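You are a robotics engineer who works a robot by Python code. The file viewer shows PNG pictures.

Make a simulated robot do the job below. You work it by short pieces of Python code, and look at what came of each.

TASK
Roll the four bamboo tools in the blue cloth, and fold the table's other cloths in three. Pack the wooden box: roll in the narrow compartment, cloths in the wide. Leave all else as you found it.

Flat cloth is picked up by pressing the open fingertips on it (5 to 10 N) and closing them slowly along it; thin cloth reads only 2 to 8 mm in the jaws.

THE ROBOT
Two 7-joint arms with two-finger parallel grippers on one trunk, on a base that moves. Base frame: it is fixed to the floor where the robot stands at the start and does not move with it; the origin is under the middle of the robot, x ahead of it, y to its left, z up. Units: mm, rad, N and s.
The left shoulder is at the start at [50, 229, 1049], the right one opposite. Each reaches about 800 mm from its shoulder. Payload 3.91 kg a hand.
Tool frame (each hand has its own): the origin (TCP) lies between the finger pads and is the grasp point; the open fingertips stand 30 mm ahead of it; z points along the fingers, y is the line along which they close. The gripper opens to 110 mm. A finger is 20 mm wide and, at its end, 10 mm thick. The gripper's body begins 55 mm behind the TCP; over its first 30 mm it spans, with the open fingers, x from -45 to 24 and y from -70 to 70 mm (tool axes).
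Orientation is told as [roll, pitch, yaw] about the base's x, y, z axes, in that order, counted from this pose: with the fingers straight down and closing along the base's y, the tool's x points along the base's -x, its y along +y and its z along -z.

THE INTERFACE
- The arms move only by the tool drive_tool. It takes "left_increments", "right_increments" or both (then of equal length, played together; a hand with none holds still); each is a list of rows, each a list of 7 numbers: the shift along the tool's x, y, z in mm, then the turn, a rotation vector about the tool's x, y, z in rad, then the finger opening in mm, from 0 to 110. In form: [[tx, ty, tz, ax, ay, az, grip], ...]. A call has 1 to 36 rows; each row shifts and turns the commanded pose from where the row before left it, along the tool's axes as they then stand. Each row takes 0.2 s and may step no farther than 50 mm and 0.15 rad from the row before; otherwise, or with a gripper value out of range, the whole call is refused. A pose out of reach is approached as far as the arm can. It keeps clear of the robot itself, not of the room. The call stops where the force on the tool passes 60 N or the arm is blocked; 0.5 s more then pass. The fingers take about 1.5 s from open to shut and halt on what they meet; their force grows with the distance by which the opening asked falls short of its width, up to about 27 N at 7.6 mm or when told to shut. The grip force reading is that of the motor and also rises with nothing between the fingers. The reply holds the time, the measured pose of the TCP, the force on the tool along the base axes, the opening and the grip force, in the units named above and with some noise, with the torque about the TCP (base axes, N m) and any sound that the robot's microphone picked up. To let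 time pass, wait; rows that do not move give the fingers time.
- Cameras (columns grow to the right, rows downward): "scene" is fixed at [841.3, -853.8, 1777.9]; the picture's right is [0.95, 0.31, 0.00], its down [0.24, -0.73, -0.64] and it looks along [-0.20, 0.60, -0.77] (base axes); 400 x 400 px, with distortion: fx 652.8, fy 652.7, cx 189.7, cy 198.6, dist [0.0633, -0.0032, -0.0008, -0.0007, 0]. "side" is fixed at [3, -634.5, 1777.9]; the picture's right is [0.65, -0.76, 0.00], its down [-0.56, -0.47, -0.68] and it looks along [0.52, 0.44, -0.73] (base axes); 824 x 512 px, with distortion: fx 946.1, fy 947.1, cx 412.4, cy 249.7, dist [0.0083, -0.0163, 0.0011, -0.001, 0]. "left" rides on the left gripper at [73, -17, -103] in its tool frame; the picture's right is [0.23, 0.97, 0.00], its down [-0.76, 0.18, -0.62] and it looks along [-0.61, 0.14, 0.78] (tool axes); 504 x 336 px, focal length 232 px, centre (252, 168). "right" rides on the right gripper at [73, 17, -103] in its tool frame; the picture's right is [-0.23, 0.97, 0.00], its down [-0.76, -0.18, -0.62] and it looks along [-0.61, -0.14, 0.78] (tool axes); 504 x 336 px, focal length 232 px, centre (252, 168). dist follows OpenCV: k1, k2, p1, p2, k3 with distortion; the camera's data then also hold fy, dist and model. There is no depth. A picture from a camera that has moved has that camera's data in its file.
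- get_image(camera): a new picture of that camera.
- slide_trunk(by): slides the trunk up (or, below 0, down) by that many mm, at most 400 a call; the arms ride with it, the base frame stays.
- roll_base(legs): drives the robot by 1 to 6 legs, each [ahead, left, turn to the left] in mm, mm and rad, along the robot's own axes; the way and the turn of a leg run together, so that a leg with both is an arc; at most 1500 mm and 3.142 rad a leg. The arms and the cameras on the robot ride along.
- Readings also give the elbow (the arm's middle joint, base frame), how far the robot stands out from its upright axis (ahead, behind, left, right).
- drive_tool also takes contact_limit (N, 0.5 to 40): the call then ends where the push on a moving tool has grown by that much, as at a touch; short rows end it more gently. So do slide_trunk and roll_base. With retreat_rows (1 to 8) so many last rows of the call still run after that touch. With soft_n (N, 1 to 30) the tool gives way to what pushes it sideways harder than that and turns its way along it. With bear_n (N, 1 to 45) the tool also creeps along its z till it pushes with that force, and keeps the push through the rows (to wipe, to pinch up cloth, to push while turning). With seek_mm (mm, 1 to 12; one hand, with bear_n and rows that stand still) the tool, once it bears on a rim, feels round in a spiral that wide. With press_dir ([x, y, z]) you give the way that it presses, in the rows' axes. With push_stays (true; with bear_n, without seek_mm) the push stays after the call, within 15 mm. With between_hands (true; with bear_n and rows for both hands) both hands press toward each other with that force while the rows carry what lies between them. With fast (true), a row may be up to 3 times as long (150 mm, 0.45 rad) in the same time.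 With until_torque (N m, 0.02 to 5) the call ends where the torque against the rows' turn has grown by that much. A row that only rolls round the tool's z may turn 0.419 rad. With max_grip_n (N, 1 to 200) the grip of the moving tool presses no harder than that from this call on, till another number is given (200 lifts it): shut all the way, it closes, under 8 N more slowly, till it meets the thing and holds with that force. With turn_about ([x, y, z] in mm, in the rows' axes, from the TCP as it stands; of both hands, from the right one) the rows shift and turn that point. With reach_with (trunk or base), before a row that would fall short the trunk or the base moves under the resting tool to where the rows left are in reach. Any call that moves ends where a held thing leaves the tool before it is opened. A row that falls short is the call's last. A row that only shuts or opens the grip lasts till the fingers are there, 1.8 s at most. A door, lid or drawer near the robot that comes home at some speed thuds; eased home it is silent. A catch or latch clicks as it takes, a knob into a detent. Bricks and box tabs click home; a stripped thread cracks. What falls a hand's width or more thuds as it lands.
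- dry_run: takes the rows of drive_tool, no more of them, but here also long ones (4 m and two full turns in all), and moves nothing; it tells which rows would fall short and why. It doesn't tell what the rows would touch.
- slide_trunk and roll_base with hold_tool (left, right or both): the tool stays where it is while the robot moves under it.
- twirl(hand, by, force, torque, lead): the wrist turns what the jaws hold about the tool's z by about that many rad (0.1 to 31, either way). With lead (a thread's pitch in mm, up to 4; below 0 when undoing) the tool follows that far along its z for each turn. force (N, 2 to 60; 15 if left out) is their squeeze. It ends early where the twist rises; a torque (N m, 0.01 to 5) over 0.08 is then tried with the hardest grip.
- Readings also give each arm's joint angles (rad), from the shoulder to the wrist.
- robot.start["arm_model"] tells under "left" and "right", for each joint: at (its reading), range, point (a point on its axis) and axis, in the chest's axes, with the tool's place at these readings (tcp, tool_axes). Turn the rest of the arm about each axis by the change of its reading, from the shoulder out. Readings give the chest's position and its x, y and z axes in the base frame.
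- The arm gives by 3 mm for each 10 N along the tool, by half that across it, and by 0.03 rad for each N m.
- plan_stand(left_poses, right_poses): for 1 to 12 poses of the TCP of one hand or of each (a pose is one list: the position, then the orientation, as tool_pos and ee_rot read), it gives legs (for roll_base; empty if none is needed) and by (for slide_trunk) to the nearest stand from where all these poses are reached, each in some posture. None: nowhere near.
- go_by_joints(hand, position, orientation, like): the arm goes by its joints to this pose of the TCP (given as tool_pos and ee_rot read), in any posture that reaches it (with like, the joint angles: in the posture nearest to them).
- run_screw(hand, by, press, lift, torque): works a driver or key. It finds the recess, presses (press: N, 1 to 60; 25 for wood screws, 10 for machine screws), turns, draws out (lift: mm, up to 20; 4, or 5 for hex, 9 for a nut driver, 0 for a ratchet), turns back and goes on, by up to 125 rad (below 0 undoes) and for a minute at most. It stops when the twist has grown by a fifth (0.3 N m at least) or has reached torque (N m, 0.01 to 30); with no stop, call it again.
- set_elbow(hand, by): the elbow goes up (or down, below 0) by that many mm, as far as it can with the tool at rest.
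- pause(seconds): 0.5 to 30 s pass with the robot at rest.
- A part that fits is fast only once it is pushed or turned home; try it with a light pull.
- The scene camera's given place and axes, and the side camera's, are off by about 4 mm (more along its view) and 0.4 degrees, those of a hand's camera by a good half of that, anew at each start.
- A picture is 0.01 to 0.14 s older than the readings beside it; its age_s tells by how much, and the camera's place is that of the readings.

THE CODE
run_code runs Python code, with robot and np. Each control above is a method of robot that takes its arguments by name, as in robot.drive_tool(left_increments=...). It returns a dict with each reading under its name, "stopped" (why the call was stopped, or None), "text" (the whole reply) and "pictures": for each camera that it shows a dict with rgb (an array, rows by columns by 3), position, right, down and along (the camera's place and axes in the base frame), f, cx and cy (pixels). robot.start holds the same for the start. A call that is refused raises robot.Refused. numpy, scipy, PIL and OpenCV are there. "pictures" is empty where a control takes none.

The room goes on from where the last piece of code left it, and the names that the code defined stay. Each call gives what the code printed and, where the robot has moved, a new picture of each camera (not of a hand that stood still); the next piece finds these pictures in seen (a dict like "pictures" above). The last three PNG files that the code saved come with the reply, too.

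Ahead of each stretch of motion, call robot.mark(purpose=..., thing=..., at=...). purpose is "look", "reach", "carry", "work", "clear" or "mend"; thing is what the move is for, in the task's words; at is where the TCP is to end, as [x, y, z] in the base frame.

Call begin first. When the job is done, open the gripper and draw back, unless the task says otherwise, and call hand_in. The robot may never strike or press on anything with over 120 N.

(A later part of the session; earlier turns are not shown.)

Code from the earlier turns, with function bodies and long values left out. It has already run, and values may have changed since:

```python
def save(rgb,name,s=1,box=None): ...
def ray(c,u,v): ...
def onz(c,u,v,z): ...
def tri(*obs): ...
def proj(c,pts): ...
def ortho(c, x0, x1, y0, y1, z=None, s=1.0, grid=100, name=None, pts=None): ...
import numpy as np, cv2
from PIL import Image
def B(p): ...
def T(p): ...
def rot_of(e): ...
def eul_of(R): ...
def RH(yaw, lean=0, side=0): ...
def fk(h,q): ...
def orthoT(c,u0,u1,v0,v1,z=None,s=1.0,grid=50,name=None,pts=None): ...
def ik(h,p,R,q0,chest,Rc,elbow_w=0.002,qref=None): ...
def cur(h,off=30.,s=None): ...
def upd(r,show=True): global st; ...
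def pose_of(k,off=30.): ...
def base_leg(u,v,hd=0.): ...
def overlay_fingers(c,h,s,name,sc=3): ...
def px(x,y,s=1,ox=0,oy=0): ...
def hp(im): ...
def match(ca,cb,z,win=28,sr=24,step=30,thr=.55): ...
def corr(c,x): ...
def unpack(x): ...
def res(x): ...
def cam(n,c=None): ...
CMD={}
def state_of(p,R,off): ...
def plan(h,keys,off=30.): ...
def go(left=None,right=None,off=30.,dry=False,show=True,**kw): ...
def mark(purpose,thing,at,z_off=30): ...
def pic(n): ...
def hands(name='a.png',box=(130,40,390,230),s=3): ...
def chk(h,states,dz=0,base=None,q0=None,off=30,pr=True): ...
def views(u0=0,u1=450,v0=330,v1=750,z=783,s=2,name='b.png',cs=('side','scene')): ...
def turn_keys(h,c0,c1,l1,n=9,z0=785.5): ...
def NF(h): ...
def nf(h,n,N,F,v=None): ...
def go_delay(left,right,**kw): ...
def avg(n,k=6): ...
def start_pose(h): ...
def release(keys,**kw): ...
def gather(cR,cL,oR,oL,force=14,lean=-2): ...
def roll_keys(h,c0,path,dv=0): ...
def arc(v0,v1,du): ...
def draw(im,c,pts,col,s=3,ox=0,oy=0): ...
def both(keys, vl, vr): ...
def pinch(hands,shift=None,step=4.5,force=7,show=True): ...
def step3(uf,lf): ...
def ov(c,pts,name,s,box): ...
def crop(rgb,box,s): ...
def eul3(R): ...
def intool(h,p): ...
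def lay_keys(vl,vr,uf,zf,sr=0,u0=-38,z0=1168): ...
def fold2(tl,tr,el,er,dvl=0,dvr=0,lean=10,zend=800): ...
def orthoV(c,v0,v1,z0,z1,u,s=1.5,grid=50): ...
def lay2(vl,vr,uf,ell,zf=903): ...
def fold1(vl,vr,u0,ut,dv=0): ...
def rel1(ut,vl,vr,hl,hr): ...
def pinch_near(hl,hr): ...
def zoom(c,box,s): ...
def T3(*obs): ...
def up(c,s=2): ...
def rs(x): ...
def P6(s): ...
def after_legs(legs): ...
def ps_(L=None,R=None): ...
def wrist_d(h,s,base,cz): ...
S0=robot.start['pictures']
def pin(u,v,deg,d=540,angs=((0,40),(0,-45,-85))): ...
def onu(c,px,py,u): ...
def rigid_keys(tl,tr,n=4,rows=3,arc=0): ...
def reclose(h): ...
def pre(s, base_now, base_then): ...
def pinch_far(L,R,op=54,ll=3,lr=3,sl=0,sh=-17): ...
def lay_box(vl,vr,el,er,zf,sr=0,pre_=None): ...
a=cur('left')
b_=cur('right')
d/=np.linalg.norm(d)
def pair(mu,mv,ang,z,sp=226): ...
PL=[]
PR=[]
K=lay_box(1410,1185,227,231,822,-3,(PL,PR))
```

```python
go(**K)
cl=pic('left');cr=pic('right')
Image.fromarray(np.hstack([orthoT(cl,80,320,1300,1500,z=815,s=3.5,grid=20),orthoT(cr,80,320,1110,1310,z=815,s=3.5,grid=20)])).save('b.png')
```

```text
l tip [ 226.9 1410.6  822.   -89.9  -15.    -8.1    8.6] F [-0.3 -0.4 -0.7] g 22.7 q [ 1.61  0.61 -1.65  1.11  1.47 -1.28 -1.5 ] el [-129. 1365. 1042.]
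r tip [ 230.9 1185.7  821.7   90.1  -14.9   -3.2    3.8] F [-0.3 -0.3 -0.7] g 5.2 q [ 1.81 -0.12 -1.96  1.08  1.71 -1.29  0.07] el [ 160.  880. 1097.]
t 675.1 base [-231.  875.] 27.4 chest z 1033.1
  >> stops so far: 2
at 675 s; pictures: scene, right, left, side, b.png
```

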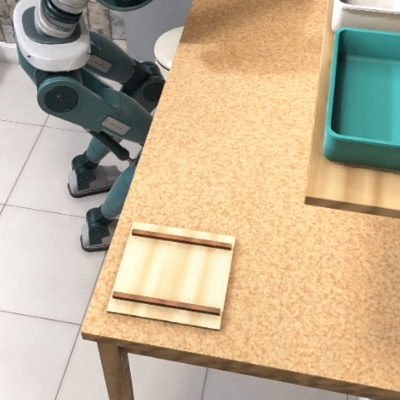

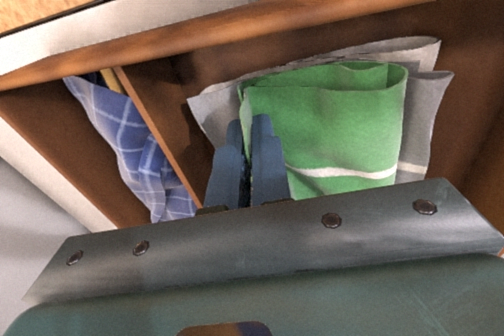

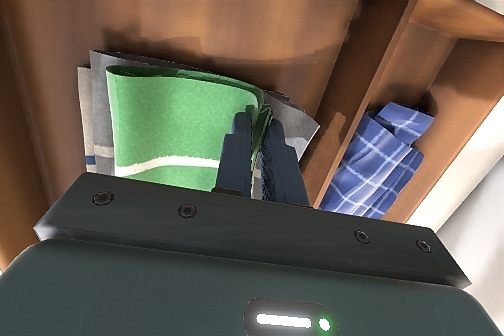

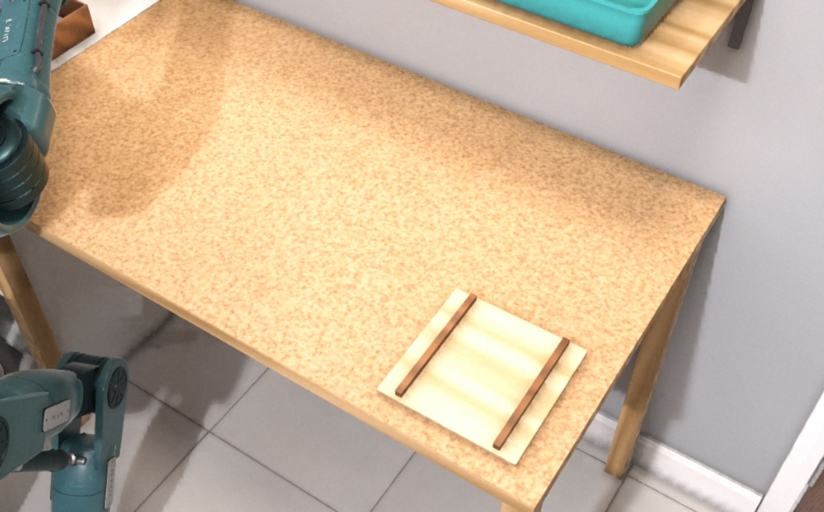

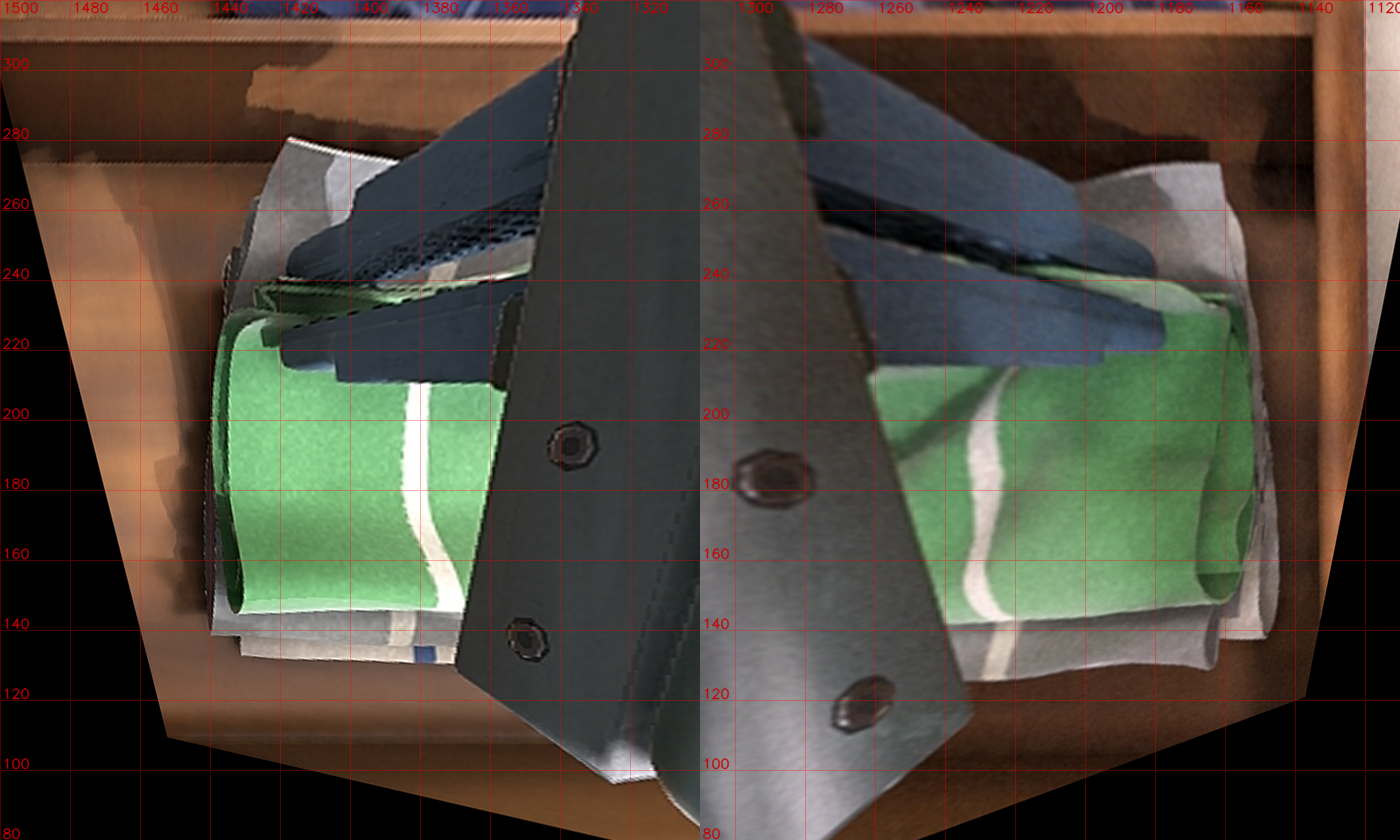

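```python
mark('clear','green cloth',[225,1165,910])
release({'left':[(4,[245,1410,821,-90,-11,-8],46),(1,None,46)],'right':[(4,[248,1186,821,90,-10,-3],40),(1,None,40)]})
go(left=[(2,[246,1410,852,-90,-11,-7],46),(3,[225,1385,915,-90,-8,-4],70)],right=[(2,[249,1186,852,90,-9,-2],42),(3,[225,1165,910,90,-5,0],70)])
cl=avg('left',3);cr=avg('right',3)
Image.fromarray(np.vstack([orthoT(c,80,420,1110,1520,z=818,s=2,grid=20) for c in (cl,cr)])).save('b.png')
```

```text
l tip [ 244.6 1410.   821.1  -90.2  -11.2   -7.9   45.8] F [-0.5 -0.2 -0.9] g 0.0 q [ 1.61  0.48 -1.65  0.9   1.5  -1.34 -1.6 ] el [ -96. 1342. 1042.]
r tip [ 248.1 1186.3  820.6   90.1  -10.2   -2.8   40.5] F [-0.5 -0.4 -0.5] g 0.0 q [ 1.76 -0.12 -1.92  0.94  1.77 -1.33 -0.07] el [ 161.  883. 1083.]
t 676.6 base [-231.  875.] 27.4 chest z 1033.1
  >> stops so far: 2
l tip [ 224.8 1385.3  915.9  -90.1   -8.    -4.    69.7] F [-0.5 -0.5 -0.5] g 0.2 q [ 1.76  0.48 -1.6   0.92  1.61 -1.58 -1.6 ] el [-101. 1340. 1086.]
r tip [ 224.4 1164.1  911.    90.    -5.1   -0.    69.9] F [-0.8 -0.2 -0.8] g 0.0 q [ 1.91 -0.08 -1.82  0.97  1.91 -1.54 -0.09] el [ 159.  867. 1129.]
t 678.1 base [-231.  875.] 27.4 chest z 1032.8
  >> stops so far: 2
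at 678 s; pictures: scene, right, left, side, b.png
```

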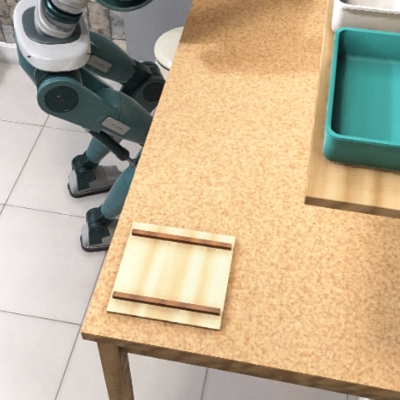

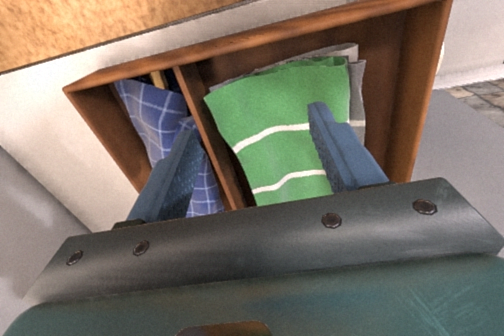

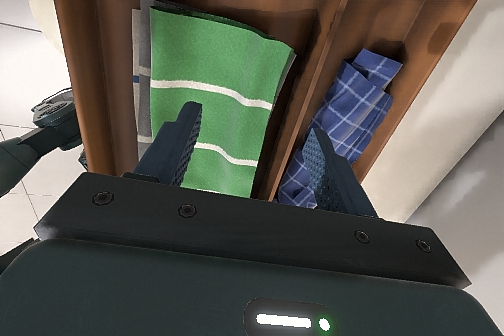

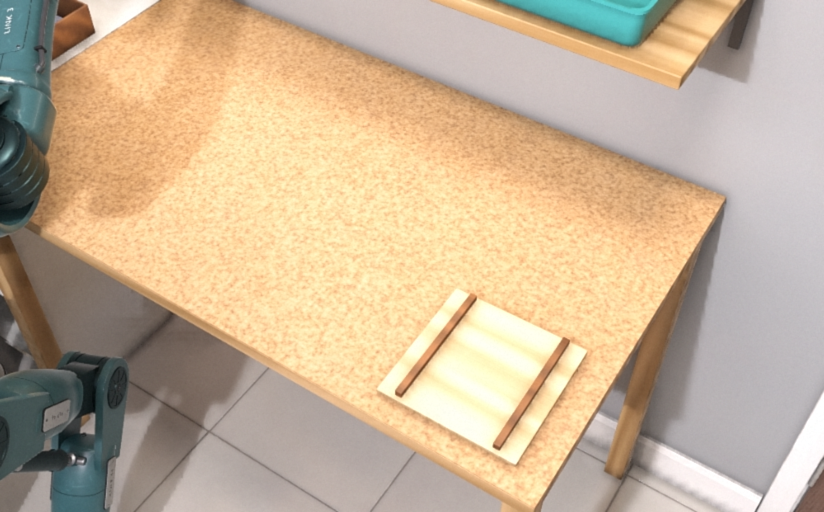

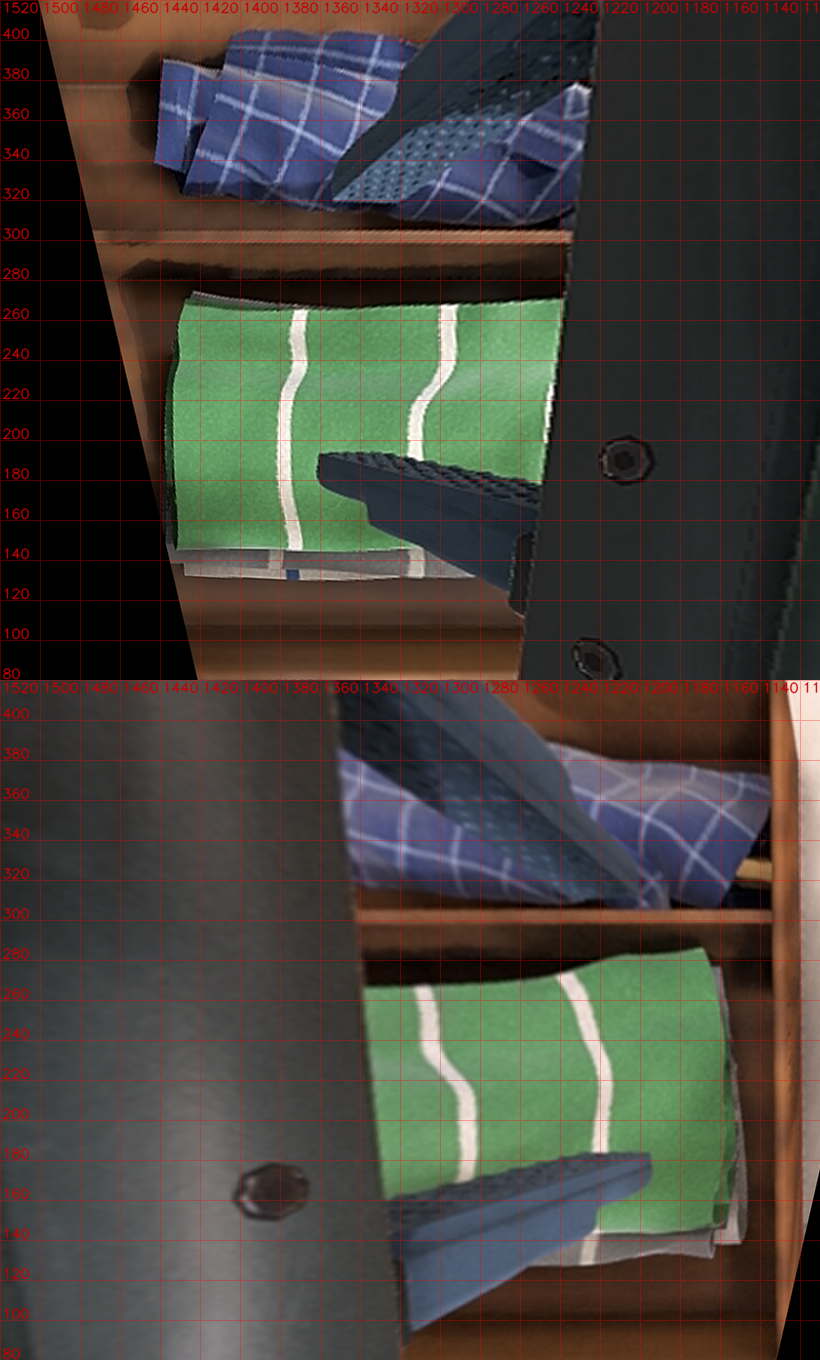

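```python
mark('clear','wooden box',[130,1010,1010])
go(left=[(7,[110,1300,1030,-90,-14,0],100)],right=[(7,[130,1010,1010,90,-10,0],100)])
cl=avg('left',4);cr=avg('right',4)
Image.fromarray(np.hstack([up(cl,2)[:470],up(cr,2)[:470]])).save('a.png')
cs=avg('side',3);cc=avg('scene',3)
Image.fromarray(np.vstack([np.hstack([S0['side']['rgb'],np.clip(cs['rgb'],0,255)]).astype(np.uint8),np.pad(np.hstack([S0['scene']['rgb'],np.clip(cc['rgb'],0,255)]).astype(np.uint8),((0,0),(0,848),(0,0)))])).save('b.png')
```

```text
l tip [ 110.4 1299.9 1029.6  -89.8  -13.7   -0.2   99.8] F [-0.6 -0.1 -0.8] g 0.0 q [ 1.98  0.82 -1.46  1.6   1.79 -1.74 -1.21] el [-204. 1384. 1125.]
r tip [ 129.8 1010.6 1009.3   90.2  -10.    -0.1  100. ] F [-0.2 -0.4 -0.6] g 0.0 q [ 2.26  0.36 -1.7   1.81  2.06 -1.6   0.3 ] el [ 166.  719. 1220.]
t 679.9 base [-231.  875.] 27.4 chest z 1032.6
  >> stops so far: 2
at 680 s; pictures: scene, right, left, side, b.png
```

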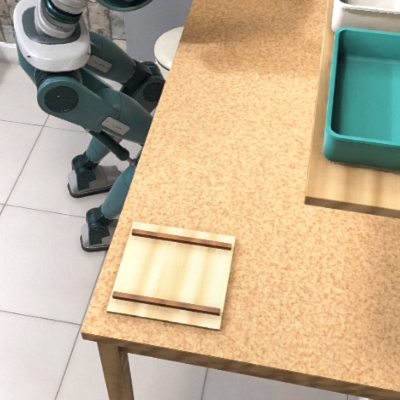

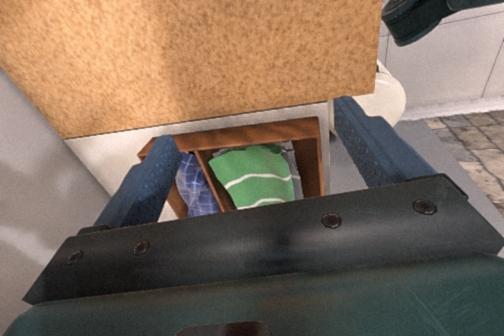

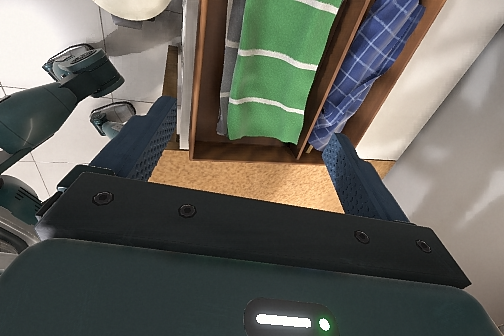

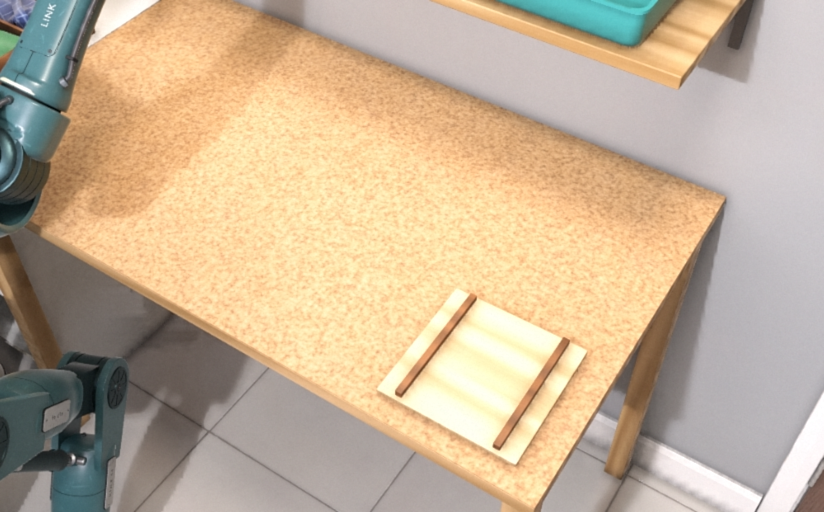

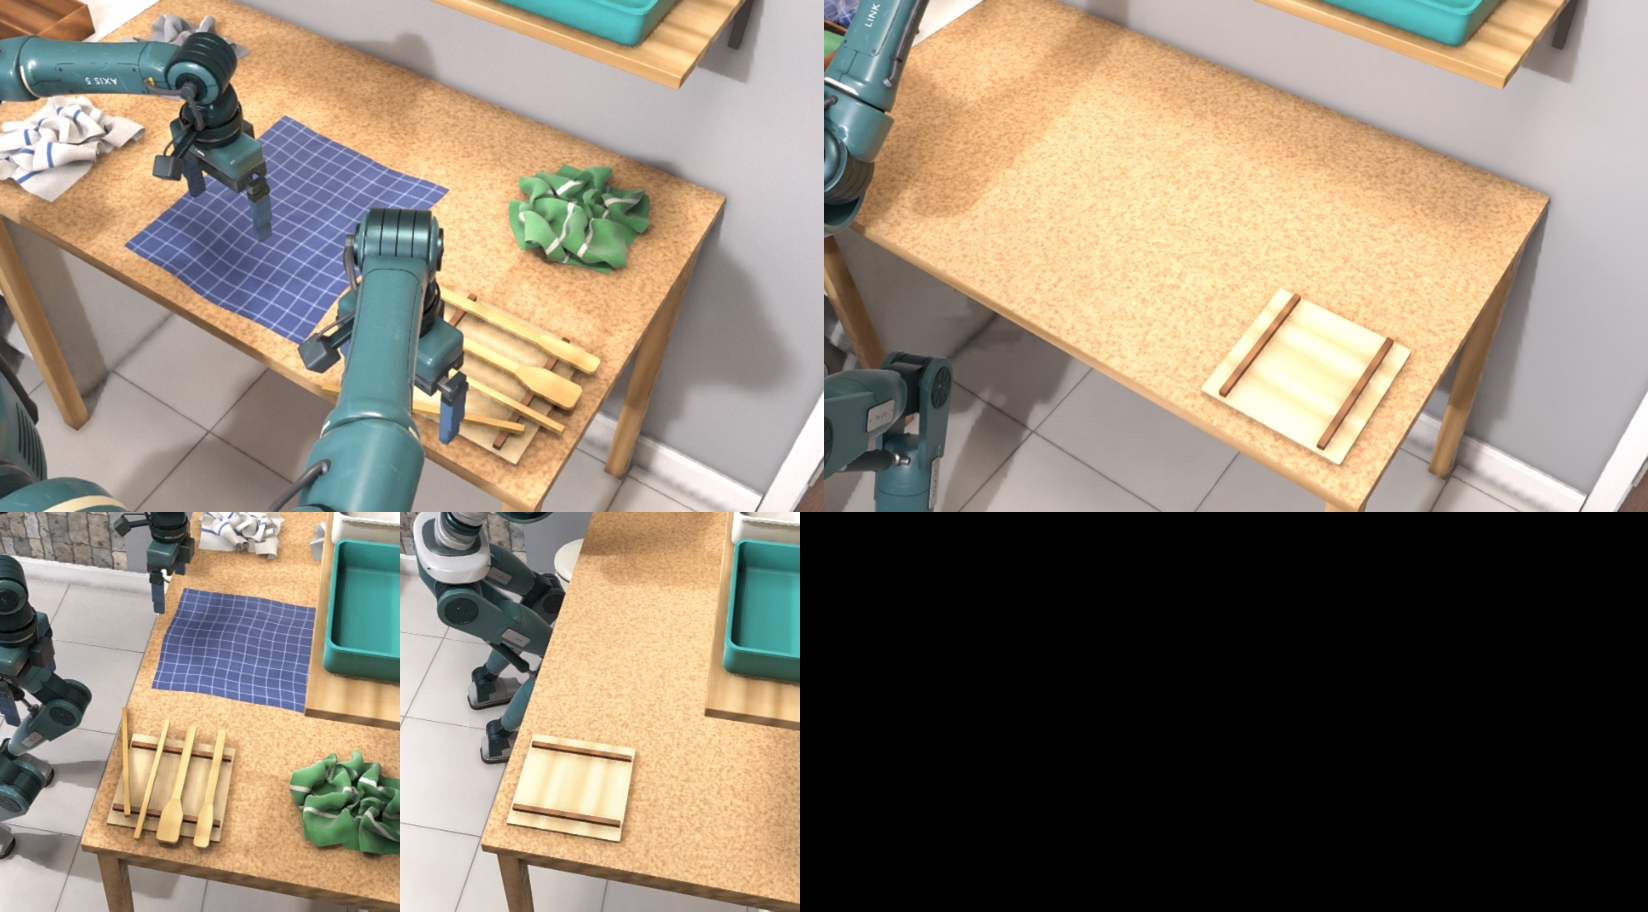

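```python
Image.fromarray(np.hstack([zoom(cl,(80,0,460,180),3),np.pad(zoom(cr,(130,40,420,220),3),((0,0),(0,0),(0,0)))])).save('a.png')
Image.fromarray(orthoT(cl,70,430,1100,1420,z=815,s=3,grid=20)).save('c.png')
```

```text
at 680 s; pictures: c.png
```

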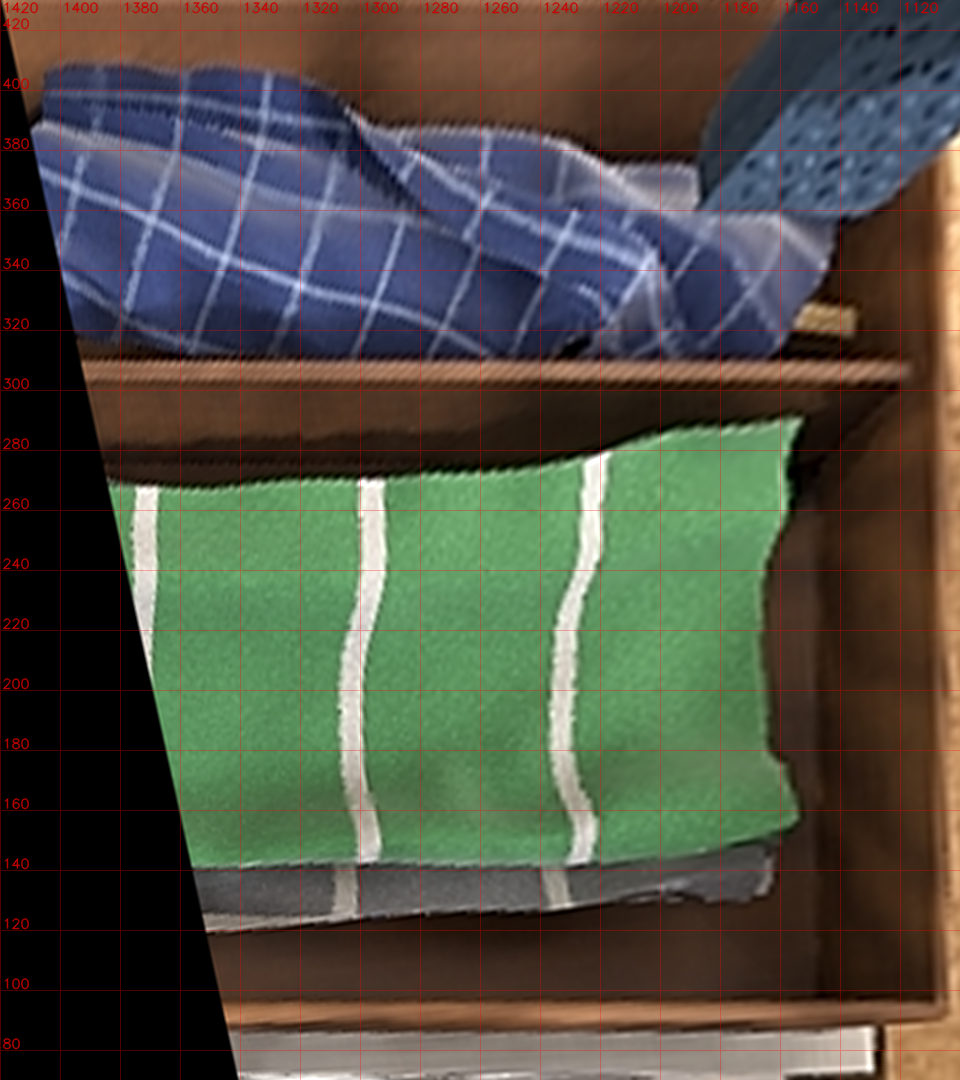

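Request:
hand_in()

```text
Handed in.
```

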